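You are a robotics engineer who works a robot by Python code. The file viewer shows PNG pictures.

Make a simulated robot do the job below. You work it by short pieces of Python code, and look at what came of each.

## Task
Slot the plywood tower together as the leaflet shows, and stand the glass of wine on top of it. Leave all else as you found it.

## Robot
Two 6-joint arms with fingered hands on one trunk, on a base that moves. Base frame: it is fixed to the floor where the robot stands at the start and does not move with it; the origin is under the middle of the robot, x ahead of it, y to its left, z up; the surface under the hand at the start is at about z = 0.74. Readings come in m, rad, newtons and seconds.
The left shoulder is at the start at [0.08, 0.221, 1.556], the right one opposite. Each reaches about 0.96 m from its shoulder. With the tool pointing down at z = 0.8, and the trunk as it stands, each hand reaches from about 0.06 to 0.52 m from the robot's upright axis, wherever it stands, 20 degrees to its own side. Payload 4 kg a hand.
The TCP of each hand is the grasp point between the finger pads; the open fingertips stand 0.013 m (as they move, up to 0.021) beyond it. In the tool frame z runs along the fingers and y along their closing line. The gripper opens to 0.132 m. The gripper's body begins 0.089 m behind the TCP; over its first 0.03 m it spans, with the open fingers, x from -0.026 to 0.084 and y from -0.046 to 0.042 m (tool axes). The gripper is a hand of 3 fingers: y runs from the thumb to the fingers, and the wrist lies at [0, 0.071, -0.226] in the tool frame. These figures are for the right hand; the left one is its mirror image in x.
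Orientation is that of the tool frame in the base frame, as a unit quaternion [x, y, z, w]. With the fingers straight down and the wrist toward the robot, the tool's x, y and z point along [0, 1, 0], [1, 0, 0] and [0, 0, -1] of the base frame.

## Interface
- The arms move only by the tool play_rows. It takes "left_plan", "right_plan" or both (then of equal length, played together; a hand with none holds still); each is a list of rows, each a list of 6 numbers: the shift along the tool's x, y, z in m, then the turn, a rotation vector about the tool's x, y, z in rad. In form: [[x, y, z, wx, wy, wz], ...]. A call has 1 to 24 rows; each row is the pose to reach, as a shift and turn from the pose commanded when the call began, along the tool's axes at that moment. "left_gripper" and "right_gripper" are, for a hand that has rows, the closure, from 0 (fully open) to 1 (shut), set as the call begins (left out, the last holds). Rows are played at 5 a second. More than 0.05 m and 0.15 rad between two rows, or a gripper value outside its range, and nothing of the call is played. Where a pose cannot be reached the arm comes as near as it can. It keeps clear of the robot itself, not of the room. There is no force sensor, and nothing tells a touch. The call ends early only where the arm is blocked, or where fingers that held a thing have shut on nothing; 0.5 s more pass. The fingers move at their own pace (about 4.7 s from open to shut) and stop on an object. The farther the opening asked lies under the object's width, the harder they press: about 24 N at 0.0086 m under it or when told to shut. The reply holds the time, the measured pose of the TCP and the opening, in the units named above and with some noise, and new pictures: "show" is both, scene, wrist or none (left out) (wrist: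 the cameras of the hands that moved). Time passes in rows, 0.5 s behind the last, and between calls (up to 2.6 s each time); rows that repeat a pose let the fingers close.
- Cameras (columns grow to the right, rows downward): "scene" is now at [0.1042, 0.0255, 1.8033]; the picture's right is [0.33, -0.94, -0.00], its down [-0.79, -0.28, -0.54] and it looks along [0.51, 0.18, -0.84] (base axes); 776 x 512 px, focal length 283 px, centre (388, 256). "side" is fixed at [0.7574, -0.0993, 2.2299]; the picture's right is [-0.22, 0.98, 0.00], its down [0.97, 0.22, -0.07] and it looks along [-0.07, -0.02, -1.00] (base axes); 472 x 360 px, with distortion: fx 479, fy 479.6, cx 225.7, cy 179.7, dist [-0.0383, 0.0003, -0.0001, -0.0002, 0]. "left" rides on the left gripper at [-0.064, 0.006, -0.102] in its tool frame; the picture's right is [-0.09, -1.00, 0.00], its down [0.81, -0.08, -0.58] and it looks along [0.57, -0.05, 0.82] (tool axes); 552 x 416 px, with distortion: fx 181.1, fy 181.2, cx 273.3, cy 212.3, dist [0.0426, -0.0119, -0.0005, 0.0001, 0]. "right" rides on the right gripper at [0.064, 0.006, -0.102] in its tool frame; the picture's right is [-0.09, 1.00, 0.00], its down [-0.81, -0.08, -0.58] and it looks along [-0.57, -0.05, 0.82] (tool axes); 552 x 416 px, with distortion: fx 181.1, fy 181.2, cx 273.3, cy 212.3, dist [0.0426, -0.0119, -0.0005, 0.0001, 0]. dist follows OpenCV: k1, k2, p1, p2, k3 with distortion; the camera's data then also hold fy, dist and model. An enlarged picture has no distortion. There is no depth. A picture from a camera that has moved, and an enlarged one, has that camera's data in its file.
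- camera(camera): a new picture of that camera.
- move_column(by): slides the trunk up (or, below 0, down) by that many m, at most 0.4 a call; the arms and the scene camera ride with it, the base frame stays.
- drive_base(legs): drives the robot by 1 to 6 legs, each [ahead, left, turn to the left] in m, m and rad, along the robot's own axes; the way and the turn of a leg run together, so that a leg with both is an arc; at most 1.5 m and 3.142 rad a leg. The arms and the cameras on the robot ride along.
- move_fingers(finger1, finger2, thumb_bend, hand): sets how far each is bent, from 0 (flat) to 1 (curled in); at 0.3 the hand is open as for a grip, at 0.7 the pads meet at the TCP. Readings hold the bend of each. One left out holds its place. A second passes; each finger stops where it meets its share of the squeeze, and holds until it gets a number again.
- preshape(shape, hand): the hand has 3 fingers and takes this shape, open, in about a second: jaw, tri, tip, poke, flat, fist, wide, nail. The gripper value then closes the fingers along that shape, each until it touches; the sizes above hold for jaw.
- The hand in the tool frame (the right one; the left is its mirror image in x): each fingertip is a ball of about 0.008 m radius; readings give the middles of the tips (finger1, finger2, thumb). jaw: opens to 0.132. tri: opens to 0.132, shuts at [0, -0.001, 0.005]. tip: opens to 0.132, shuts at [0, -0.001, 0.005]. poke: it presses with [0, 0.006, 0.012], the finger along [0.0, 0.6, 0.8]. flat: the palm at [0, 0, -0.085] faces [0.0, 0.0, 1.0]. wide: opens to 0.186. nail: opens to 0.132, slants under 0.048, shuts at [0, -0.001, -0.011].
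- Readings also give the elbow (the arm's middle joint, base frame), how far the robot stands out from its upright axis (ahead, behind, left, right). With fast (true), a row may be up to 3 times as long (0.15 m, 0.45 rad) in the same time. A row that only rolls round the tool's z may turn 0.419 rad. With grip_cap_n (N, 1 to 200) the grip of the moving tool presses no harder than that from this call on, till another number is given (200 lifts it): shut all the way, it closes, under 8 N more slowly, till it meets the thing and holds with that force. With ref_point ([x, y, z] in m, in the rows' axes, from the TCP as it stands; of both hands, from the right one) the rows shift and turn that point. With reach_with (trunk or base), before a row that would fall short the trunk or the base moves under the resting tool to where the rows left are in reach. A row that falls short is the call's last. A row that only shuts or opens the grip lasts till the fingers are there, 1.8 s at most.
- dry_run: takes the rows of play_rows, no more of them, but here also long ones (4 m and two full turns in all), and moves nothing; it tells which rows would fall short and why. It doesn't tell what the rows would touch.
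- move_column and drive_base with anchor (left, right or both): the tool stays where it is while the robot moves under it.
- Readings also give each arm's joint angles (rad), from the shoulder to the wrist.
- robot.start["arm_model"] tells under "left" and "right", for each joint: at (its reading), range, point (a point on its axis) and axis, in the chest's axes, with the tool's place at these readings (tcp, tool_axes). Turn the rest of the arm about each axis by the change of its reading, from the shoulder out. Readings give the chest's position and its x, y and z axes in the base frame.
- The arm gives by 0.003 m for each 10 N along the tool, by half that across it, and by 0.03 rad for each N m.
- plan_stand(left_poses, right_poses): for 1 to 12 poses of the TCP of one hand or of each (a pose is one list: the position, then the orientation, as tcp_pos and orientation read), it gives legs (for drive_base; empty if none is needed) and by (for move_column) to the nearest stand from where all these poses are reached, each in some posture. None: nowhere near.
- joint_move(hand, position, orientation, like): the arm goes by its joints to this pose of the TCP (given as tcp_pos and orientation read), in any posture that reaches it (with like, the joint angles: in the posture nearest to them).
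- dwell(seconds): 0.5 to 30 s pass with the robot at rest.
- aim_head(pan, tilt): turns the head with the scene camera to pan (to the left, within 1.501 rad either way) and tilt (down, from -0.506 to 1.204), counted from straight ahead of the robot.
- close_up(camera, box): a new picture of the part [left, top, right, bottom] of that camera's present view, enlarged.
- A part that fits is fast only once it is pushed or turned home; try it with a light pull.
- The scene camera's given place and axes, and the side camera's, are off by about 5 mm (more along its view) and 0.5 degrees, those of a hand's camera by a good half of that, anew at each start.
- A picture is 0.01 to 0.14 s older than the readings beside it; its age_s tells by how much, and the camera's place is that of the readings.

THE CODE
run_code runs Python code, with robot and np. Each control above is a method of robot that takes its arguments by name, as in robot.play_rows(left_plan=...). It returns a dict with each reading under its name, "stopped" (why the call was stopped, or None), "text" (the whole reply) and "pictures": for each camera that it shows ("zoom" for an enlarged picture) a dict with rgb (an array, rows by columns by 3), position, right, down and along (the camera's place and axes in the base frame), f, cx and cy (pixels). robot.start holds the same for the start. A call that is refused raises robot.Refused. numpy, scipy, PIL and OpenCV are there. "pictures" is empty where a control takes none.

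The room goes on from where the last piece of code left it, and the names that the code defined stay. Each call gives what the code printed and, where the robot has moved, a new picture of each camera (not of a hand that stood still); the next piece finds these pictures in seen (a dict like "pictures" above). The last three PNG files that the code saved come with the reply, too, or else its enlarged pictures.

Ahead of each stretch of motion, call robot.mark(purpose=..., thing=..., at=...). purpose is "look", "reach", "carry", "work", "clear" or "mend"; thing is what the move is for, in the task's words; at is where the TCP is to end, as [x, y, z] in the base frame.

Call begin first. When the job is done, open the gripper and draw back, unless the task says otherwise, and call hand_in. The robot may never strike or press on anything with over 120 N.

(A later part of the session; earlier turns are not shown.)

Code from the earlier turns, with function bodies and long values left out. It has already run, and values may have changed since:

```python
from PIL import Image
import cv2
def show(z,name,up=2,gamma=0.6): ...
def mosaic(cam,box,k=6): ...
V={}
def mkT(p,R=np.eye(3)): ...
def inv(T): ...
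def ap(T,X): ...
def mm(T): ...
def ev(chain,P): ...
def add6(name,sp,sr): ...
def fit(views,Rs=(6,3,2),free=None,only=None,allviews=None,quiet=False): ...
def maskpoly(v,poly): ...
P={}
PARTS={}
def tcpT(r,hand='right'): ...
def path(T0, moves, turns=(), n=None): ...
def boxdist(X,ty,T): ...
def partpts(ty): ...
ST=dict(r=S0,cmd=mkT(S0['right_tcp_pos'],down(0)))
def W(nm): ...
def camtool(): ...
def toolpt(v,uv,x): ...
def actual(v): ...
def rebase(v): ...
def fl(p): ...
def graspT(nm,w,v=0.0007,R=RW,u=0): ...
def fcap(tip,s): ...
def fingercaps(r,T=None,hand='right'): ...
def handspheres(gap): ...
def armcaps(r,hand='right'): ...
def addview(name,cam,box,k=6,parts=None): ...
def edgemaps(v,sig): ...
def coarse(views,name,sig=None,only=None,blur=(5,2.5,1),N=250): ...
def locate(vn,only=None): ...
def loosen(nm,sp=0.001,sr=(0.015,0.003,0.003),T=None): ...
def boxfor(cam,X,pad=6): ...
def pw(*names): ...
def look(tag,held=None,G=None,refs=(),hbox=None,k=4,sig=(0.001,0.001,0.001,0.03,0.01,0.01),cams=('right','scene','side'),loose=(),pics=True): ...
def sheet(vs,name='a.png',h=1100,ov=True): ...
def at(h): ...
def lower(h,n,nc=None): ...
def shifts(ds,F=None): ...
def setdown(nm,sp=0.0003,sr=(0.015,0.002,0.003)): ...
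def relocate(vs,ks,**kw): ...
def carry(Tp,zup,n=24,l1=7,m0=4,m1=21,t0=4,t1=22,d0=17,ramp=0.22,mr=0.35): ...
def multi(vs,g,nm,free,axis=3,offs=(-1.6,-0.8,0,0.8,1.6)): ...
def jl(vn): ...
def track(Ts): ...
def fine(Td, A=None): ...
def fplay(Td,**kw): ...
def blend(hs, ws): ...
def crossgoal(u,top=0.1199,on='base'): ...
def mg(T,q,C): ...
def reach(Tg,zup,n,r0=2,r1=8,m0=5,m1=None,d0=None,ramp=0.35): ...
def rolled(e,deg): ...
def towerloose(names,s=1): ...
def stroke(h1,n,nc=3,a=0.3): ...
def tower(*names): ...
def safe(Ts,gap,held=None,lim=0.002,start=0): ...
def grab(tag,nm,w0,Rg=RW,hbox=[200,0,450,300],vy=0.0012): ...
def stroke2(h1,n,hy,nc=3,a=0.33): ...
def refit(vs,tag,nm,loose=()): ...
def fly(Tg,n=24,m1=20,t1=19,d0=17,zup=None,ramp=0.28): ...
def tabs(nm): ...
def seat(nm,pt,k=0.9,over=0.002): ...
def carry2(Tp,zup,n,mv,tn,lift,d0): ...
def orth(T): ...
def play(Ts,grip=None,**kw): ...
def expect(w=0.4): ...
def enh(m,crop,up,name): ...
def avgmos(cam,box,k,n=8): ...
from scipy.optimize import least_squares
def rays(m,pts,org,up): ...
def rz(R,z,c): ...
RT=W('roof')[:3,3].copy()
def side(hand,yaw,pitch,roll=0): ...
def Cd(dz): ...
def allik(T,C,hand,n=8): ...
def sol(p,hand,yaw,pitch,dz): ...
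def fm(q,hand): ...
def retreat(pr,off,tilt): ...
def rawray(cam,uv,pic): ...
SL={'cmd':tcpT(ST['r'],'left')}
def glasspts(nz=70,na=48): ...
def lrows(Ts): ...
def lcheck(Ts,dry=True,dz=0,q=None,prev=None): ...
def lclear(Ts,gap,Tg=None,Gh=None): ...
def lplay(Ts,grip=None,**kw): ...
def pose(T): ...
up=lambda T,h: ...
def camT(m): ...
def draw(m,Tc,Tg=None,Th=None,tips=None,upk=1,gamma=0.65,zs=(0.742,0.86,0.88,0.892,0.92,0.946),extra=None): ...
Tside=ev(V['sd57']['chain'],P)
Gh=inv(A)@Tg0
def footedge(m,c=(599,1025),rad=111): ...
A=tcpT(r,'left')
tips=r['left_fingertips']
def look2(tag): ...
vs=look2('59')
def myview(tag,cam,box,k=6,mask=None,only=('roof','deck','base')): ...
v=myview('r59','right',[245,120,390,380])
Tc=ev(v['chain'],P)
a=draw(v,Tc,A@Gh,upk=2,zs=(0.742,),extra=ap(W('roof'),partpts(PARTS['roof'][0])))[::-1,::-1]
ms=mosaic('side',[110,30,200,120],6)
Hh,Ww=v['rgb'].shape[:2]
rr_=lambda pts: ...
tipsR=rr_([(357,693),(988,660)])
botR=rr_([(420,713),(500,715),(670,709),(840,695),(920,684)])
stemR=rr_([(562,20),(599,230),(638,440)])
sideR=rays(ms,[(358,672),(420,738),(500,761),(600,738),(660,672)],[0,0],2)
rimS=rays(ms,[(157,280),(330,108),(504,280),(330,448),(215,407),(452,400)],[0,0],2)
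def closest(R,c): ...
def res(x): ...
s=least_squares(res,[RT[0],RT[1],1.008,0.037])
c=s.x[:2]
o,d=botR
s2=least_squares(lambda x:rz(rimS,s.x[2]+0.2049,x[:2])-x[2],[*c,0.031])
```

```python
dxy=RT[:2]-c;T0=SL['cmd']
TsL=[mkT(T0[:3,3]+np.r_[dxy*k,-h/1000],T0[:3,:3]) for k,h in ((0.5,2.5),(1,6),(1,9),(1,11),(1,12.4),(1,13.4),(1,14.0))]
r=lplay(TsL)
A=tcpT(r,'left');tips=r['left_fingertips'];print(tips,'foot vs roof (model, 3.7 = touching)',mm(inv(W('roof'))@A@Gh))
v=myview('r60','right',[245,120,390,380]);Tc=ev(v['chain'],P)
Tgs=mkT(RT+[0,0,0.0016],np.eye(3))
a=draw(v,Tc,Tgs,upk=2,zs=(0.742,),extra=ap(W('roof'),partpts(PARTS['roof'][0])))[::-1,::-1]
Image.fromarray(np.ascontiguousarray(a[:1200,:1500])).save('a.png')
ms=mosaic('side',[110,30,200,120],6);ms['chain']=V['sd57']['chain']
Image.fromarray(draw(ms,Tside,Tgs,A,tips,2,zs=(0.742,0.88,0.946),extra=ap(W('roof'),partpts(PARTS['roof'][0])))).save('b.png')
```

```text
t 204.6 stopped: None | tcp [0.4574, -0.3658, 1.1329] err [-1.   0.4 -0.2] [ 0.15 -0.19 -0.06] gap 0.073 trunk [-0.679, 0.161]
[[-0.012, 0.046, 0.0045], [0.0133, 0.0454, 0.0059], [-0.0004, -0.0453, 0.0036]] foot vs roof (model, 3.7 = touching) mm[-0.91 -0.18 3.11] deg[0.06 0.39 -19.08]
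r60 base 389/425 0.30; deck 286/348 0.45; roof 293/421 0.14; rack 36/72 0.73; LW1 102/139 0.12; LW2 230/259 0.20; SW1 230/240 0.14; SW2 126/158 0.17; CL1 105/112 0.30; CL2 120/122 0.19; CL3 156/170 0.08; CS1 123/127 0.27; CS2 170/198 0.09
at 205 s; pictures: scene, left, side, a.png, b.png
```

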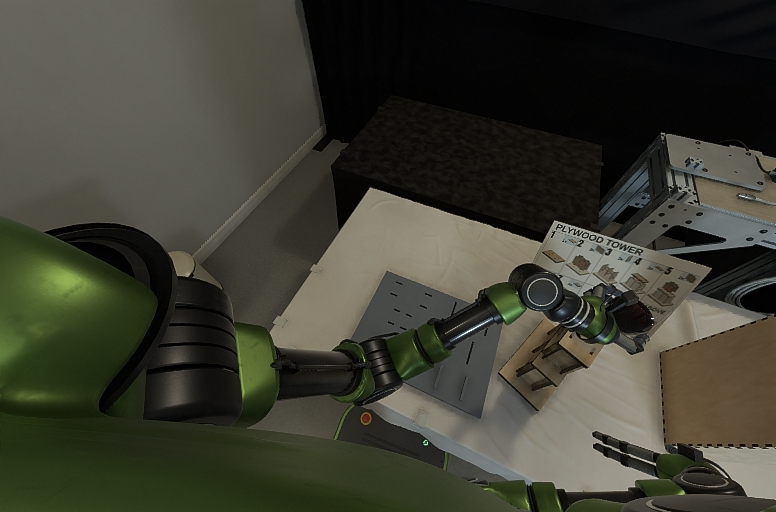

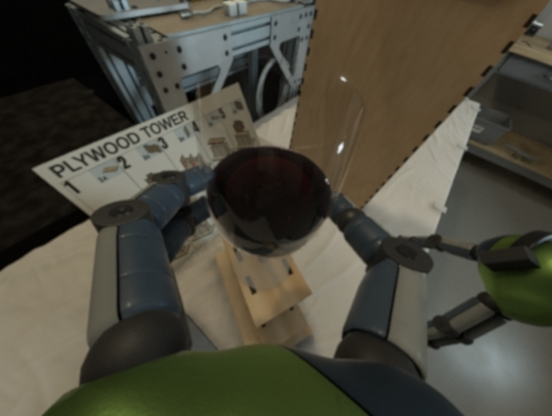

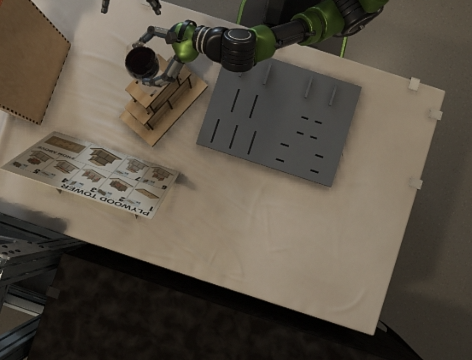

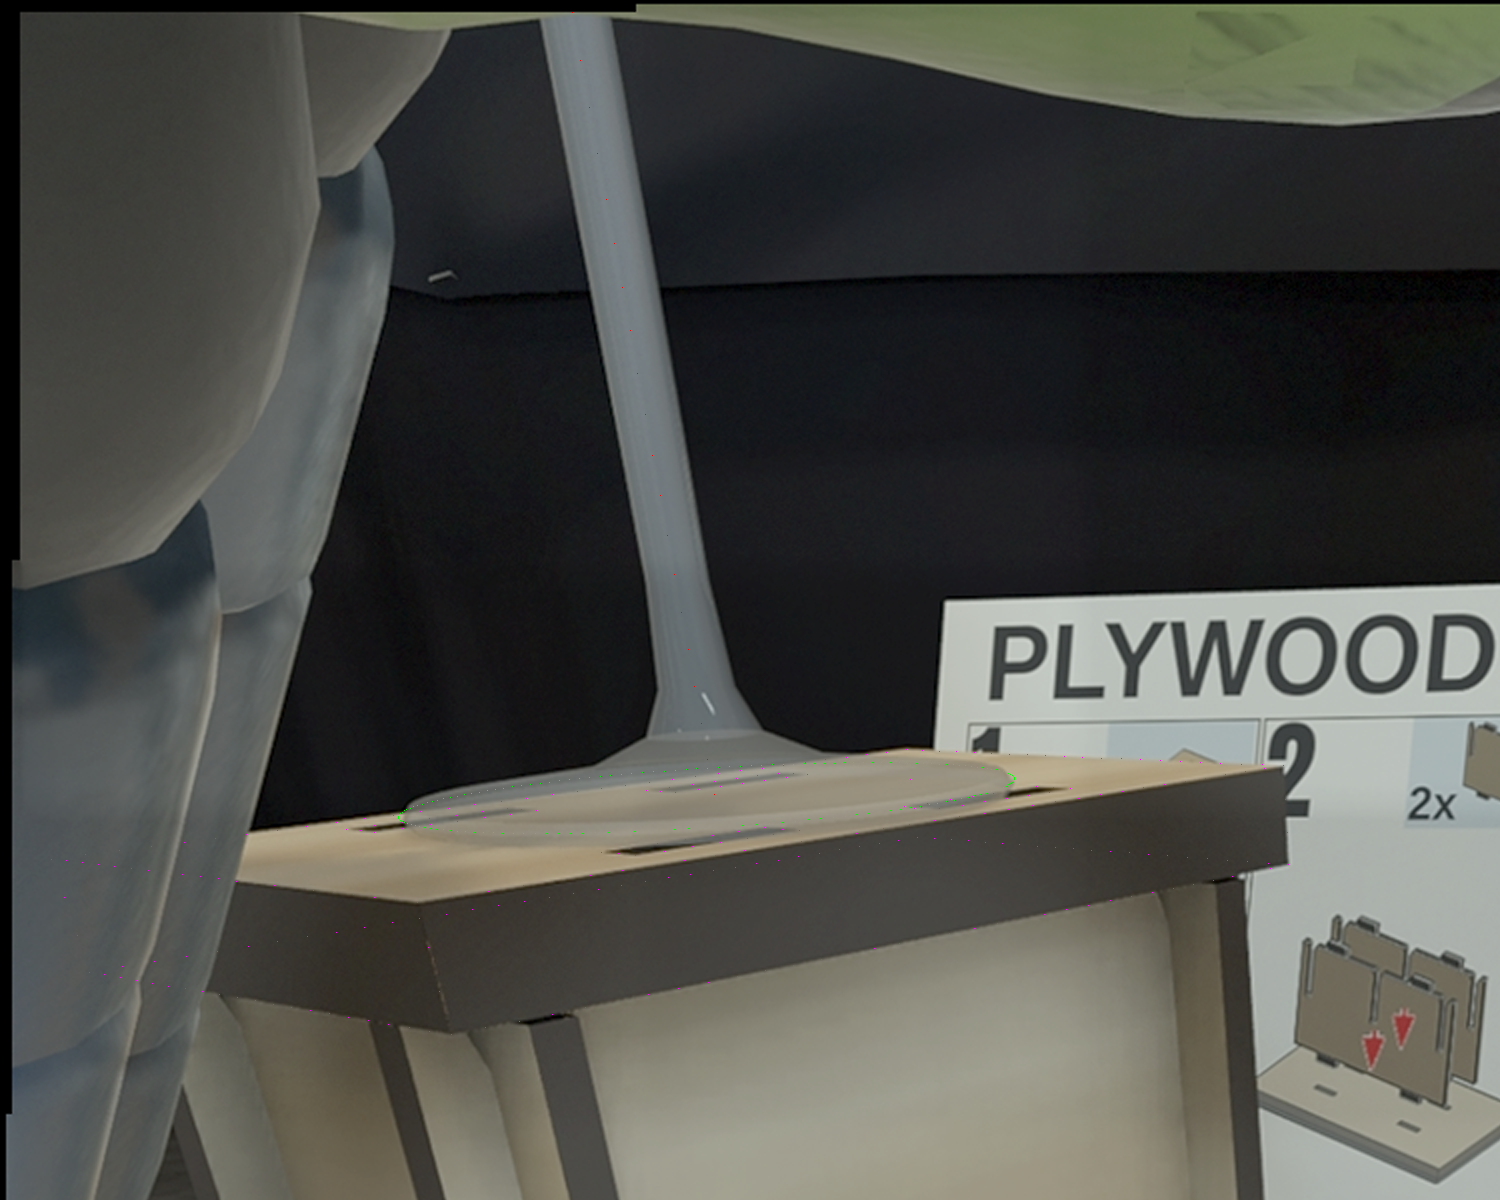

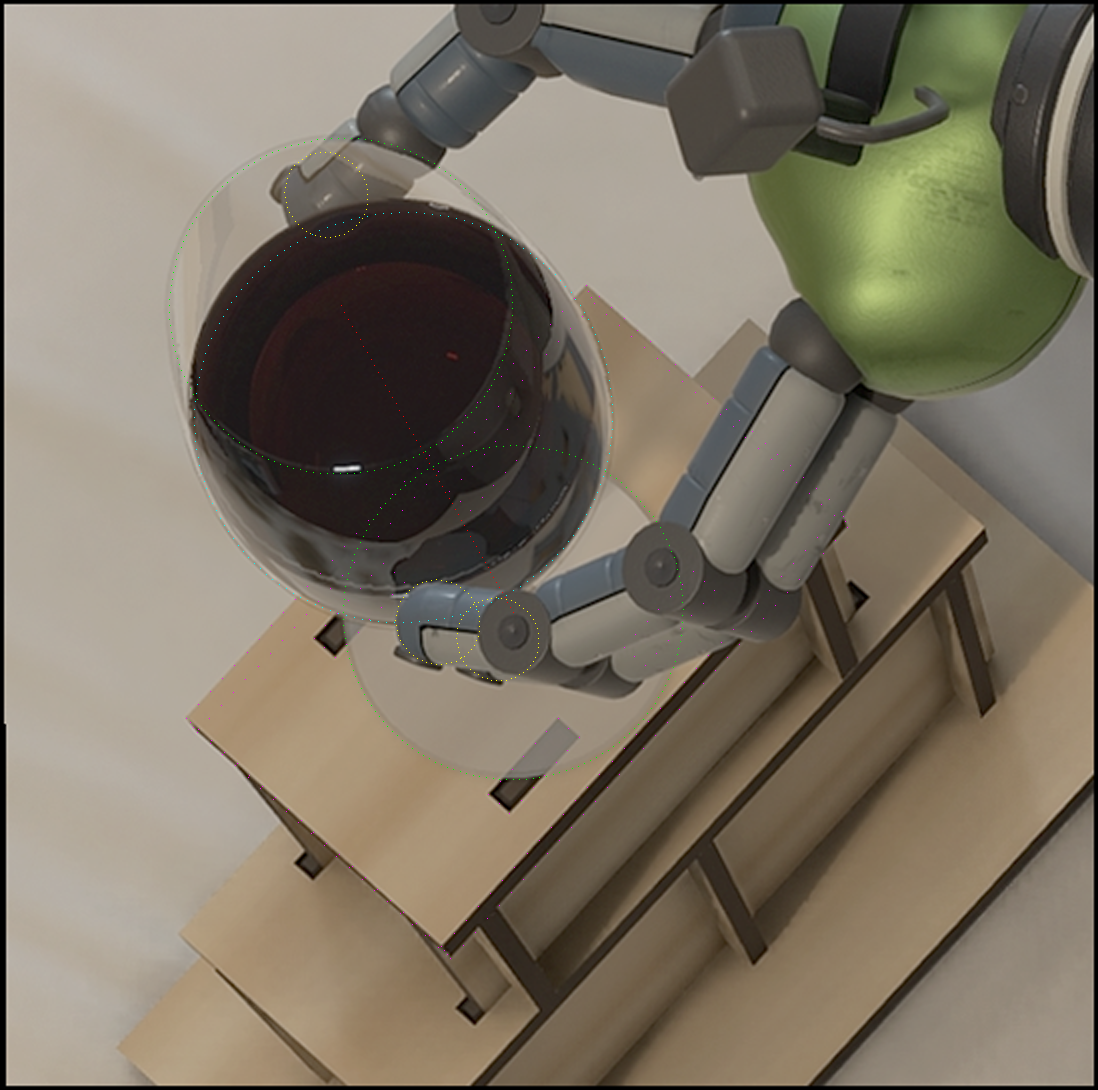

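```python
T0=SL['cmd'];f=T0[:3,2].copy();f[2]=0;f/=np.linalg.norm(f)
TsL=path(T0,[(-0.11*f,0,8),([0.0,0.13,-0.02],4,13)],[([0,0,np.radians(12)],4,13)])
lcheck(TsL);lclear(TsL,0.105,Tgs)
assert 'every row' in robot.dry_run(left_plan=lrows(TsL))['text']
robot.mark(purpose='clear',thing='glass of wine',at=fl(TsL[-1][:3,3]))
r=lplay([T0],grip=0.0);print(r['left_fingertips'])
if r['left_finger_gap']>0.10 and min(abs(t[1]) for t in r['left_fingertips'])>0.057:
    r=lplay(TsL)
v=myview('r61','right',[245,120,390,380]);Tc=ev(v['chain'],P)
a=draw(v,Tc,Tgs,upk=1,zs=(0.742,))[::-1,::-1]
Image.fromarray(np.ascontiguousarray(a)).save('a.png')
ms=mosaic('side',[105,30,215,155],6);ms['chain']=V['sd57']['chain']
Image.fromarray(draw(ms,Tside,Tgs,None,None,1.5,zs=(0.742,0.946))).save('b.png')
z=mosaic('scene',[490,260,700,420],6);show(z,'c.png',1)
```

```text
margins [0.83 0.82 0.78 0.7  0.61 0.53 0.46 0.4  0.35 0.31 0.28 0.26 0.26] qend [-0.62 -0.18  0.    2.31  0.95 -1.23  1.03] max step [0.027 0.033] max dq [0.04 0.07 0.   0.08 0.01 0.02 0.02]
dry: every row is in reach
left fingertips at the last pose, as now bent (base frame): [[0.439, -0.118, 1.121], [0.433, -0.111, 1.098], [0.37, -0.177, 1.11]]
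clear: hand-roof 119.5@0, hand-glass 9.9@1
t 206.0 stopped: None | tcp [0.4577, -0.3673, 1.1311] err [-0.7 -1.1 -2. ] [ 0.15 -0.19 -0.06] gap 0.1321 trunk [-0.679, 0.161]
[[-0.0117, 0.0741, 0.006], [0.0114, 0.0743, 0.006], [0.0001, -0.0744, 0.0043]]
t 209.7 stopped: None | tcp [0.3976, -0.143, 1.1118] err [-2.6 -0.1 -1.3] [-0.14  0.01 -0.21] gap 0.1321 trunk [-0.679, 0.161]
r61 base 394/425 0.30; deck 287/347 0.38; roof 294/420 0.13; rack 34/75 0.39; LW1 104/138 0.12; LW2 230/258 0.20; SW1 228/239 0.12; SW2 127/159 0.09; CL1 104/112 0.27; CL2 120/122 0.22; CL3 155/171 0.06; CS1 111/127 0.45; CS2 169/198 0.14
at 210 s; pictures: scene, left, side, a.png, b.png, c.png
```

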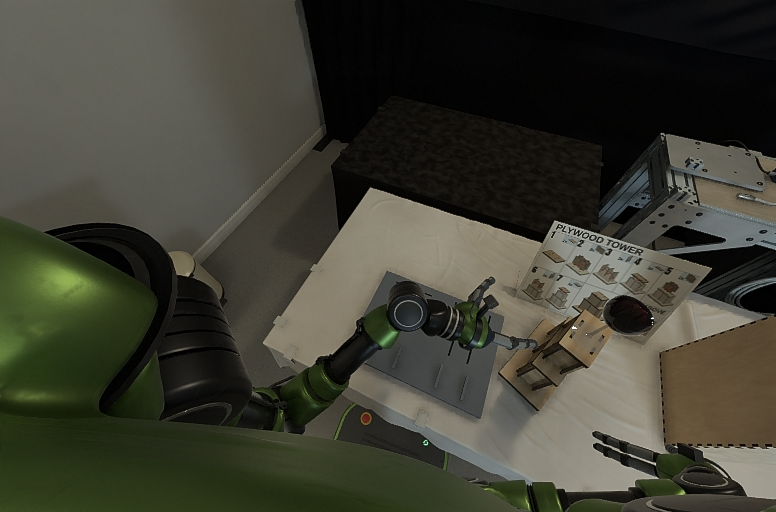

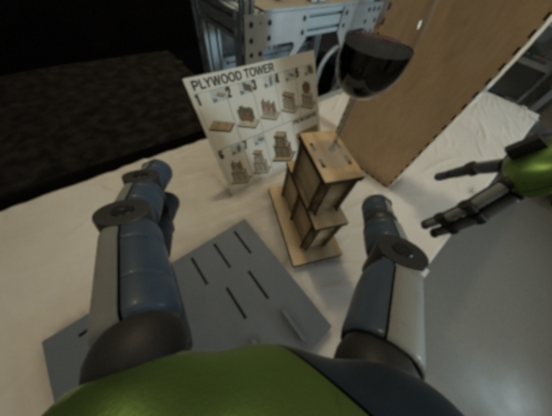

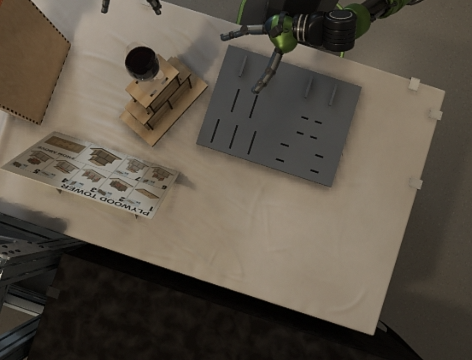

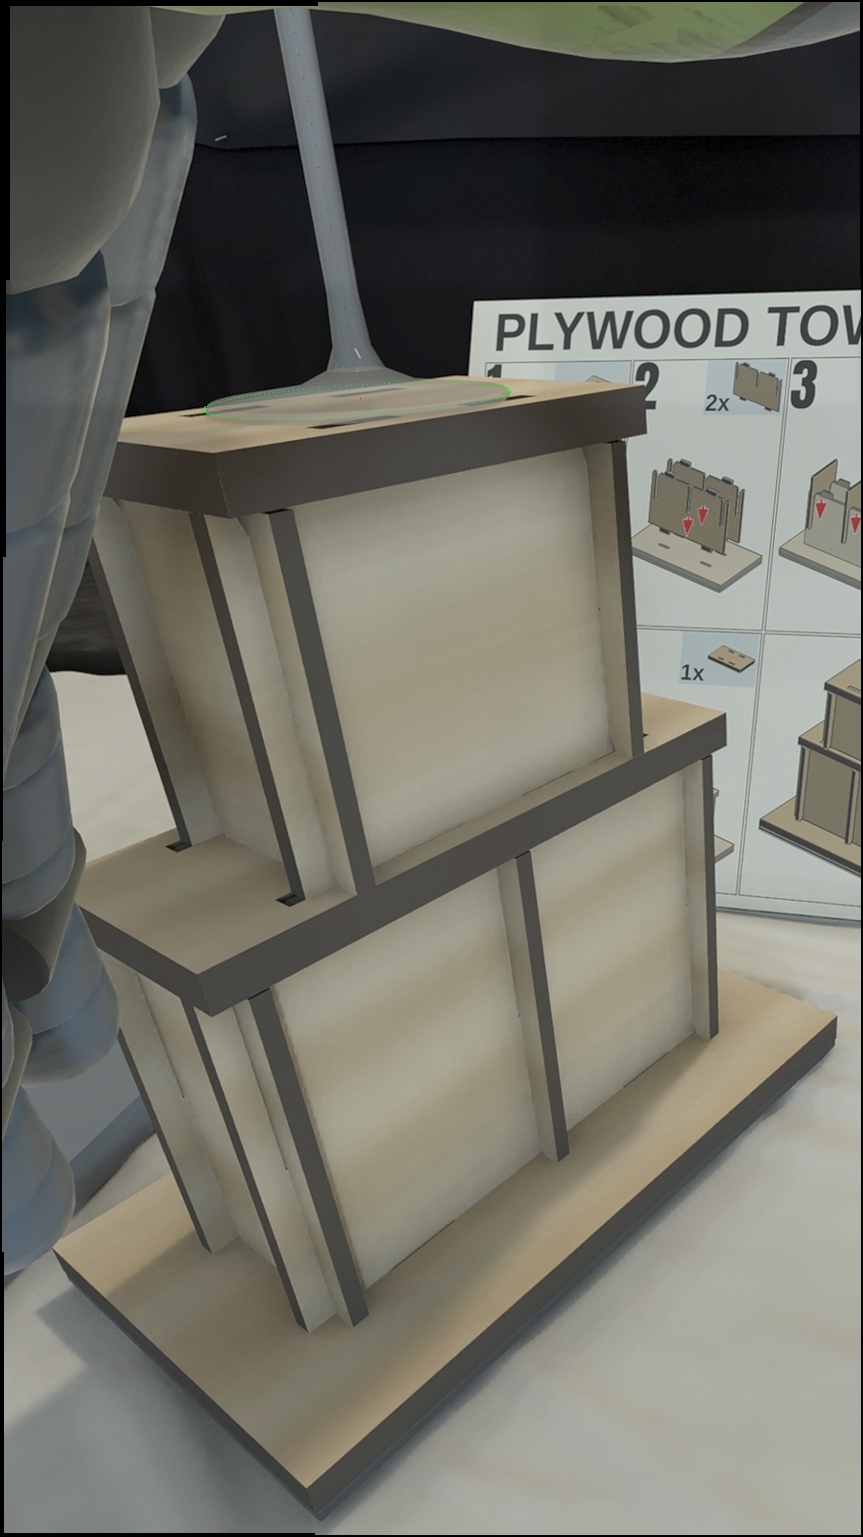

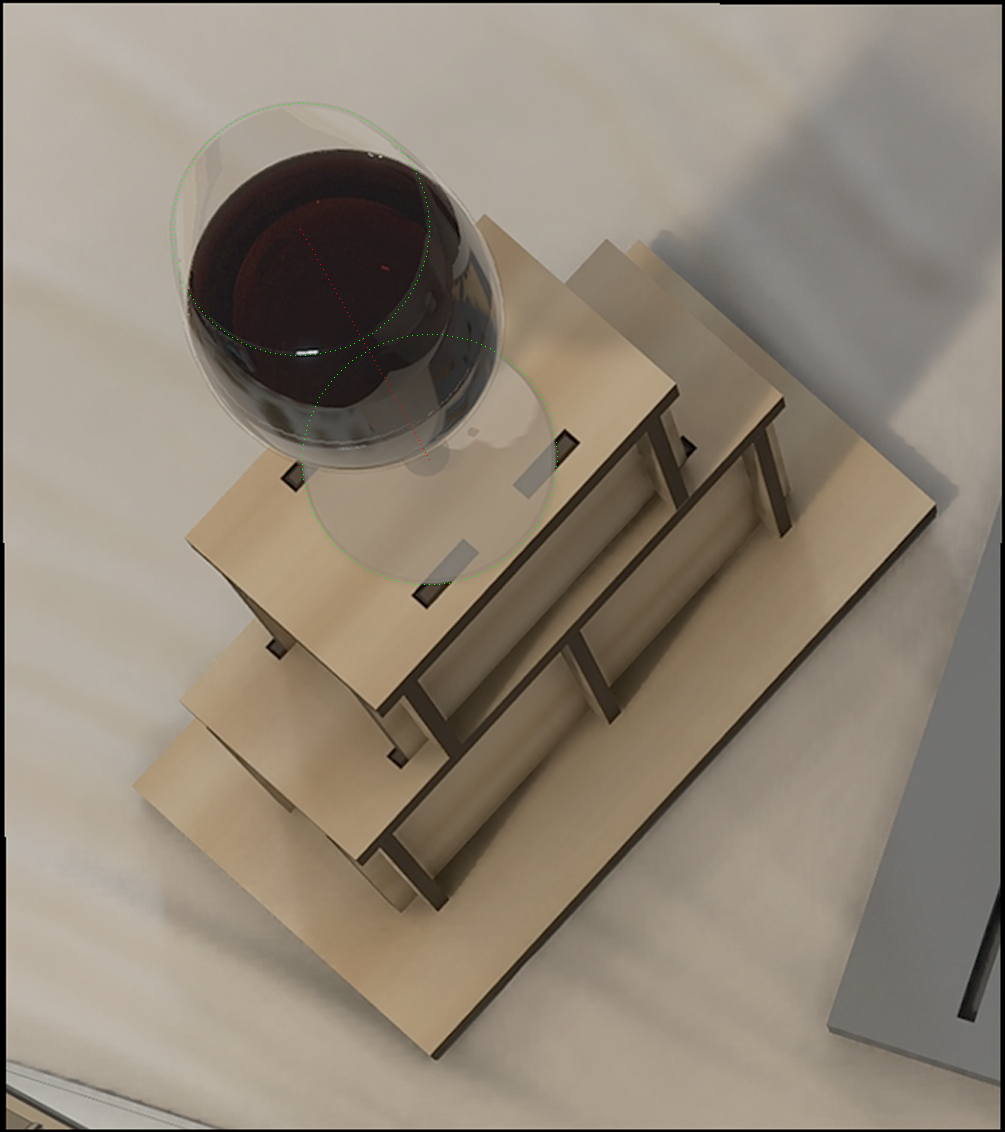

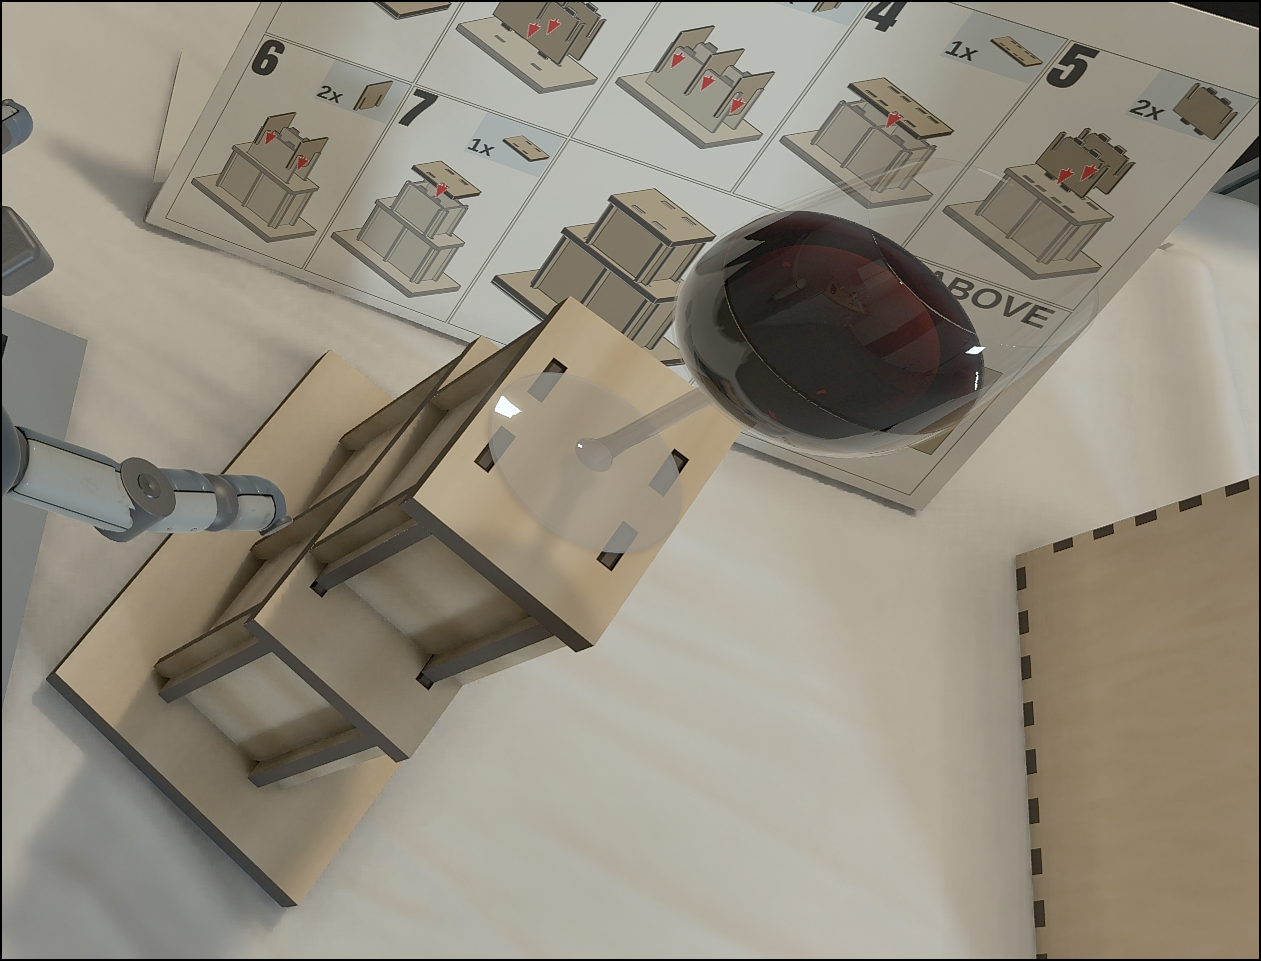

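```python
a=robot.start['pictures']['side']['rgb'];b=robot.camera(camera='side')['pictures']['side']['rgb']
Image.fromarray(cv2.resize(np.hstack([a,b]),None,fx=2,fy=2,interpolation=cv2.INTER_CUBIC)).save('a.png')
lclear([tcpT(ST['r'],'left')],0.132,Tgs)
S=handspheres(0.132);X=ap(tcpT(ST['r']),S[:,:3]);print('right hand to tower',min((boxdist(X,ty,ev(ch,P))-S[:,3]).min() for nm,(ty,ch) in PARTS.items()))
```

```text
clear: 
right hand to tower 0.11676679710798182
at 210 s; pictures: a.png
```

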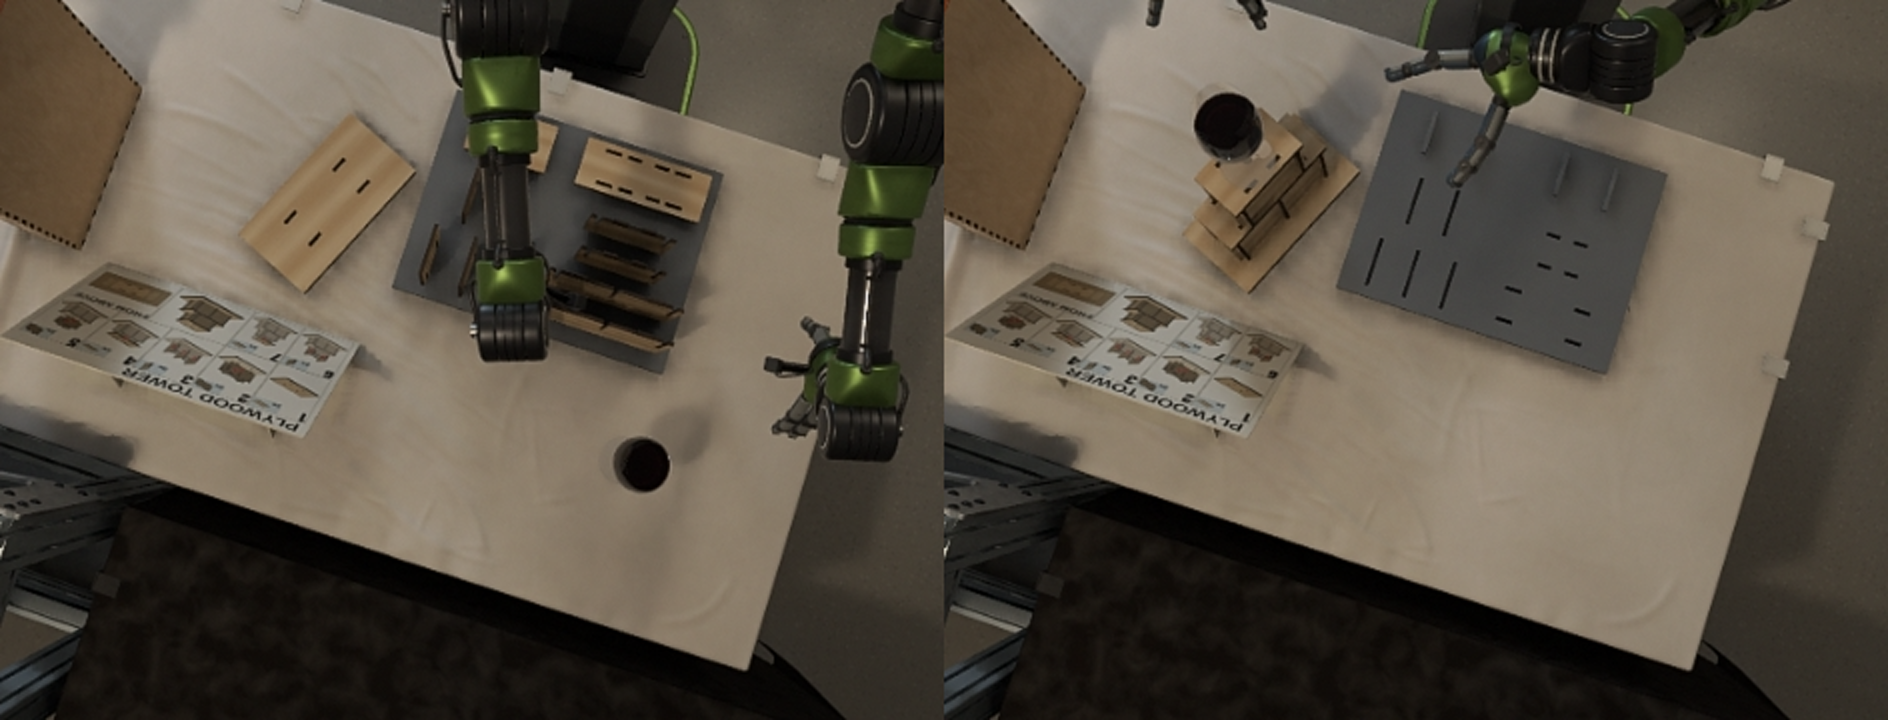

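Request:
hand_in()

```text
Handed in.
```

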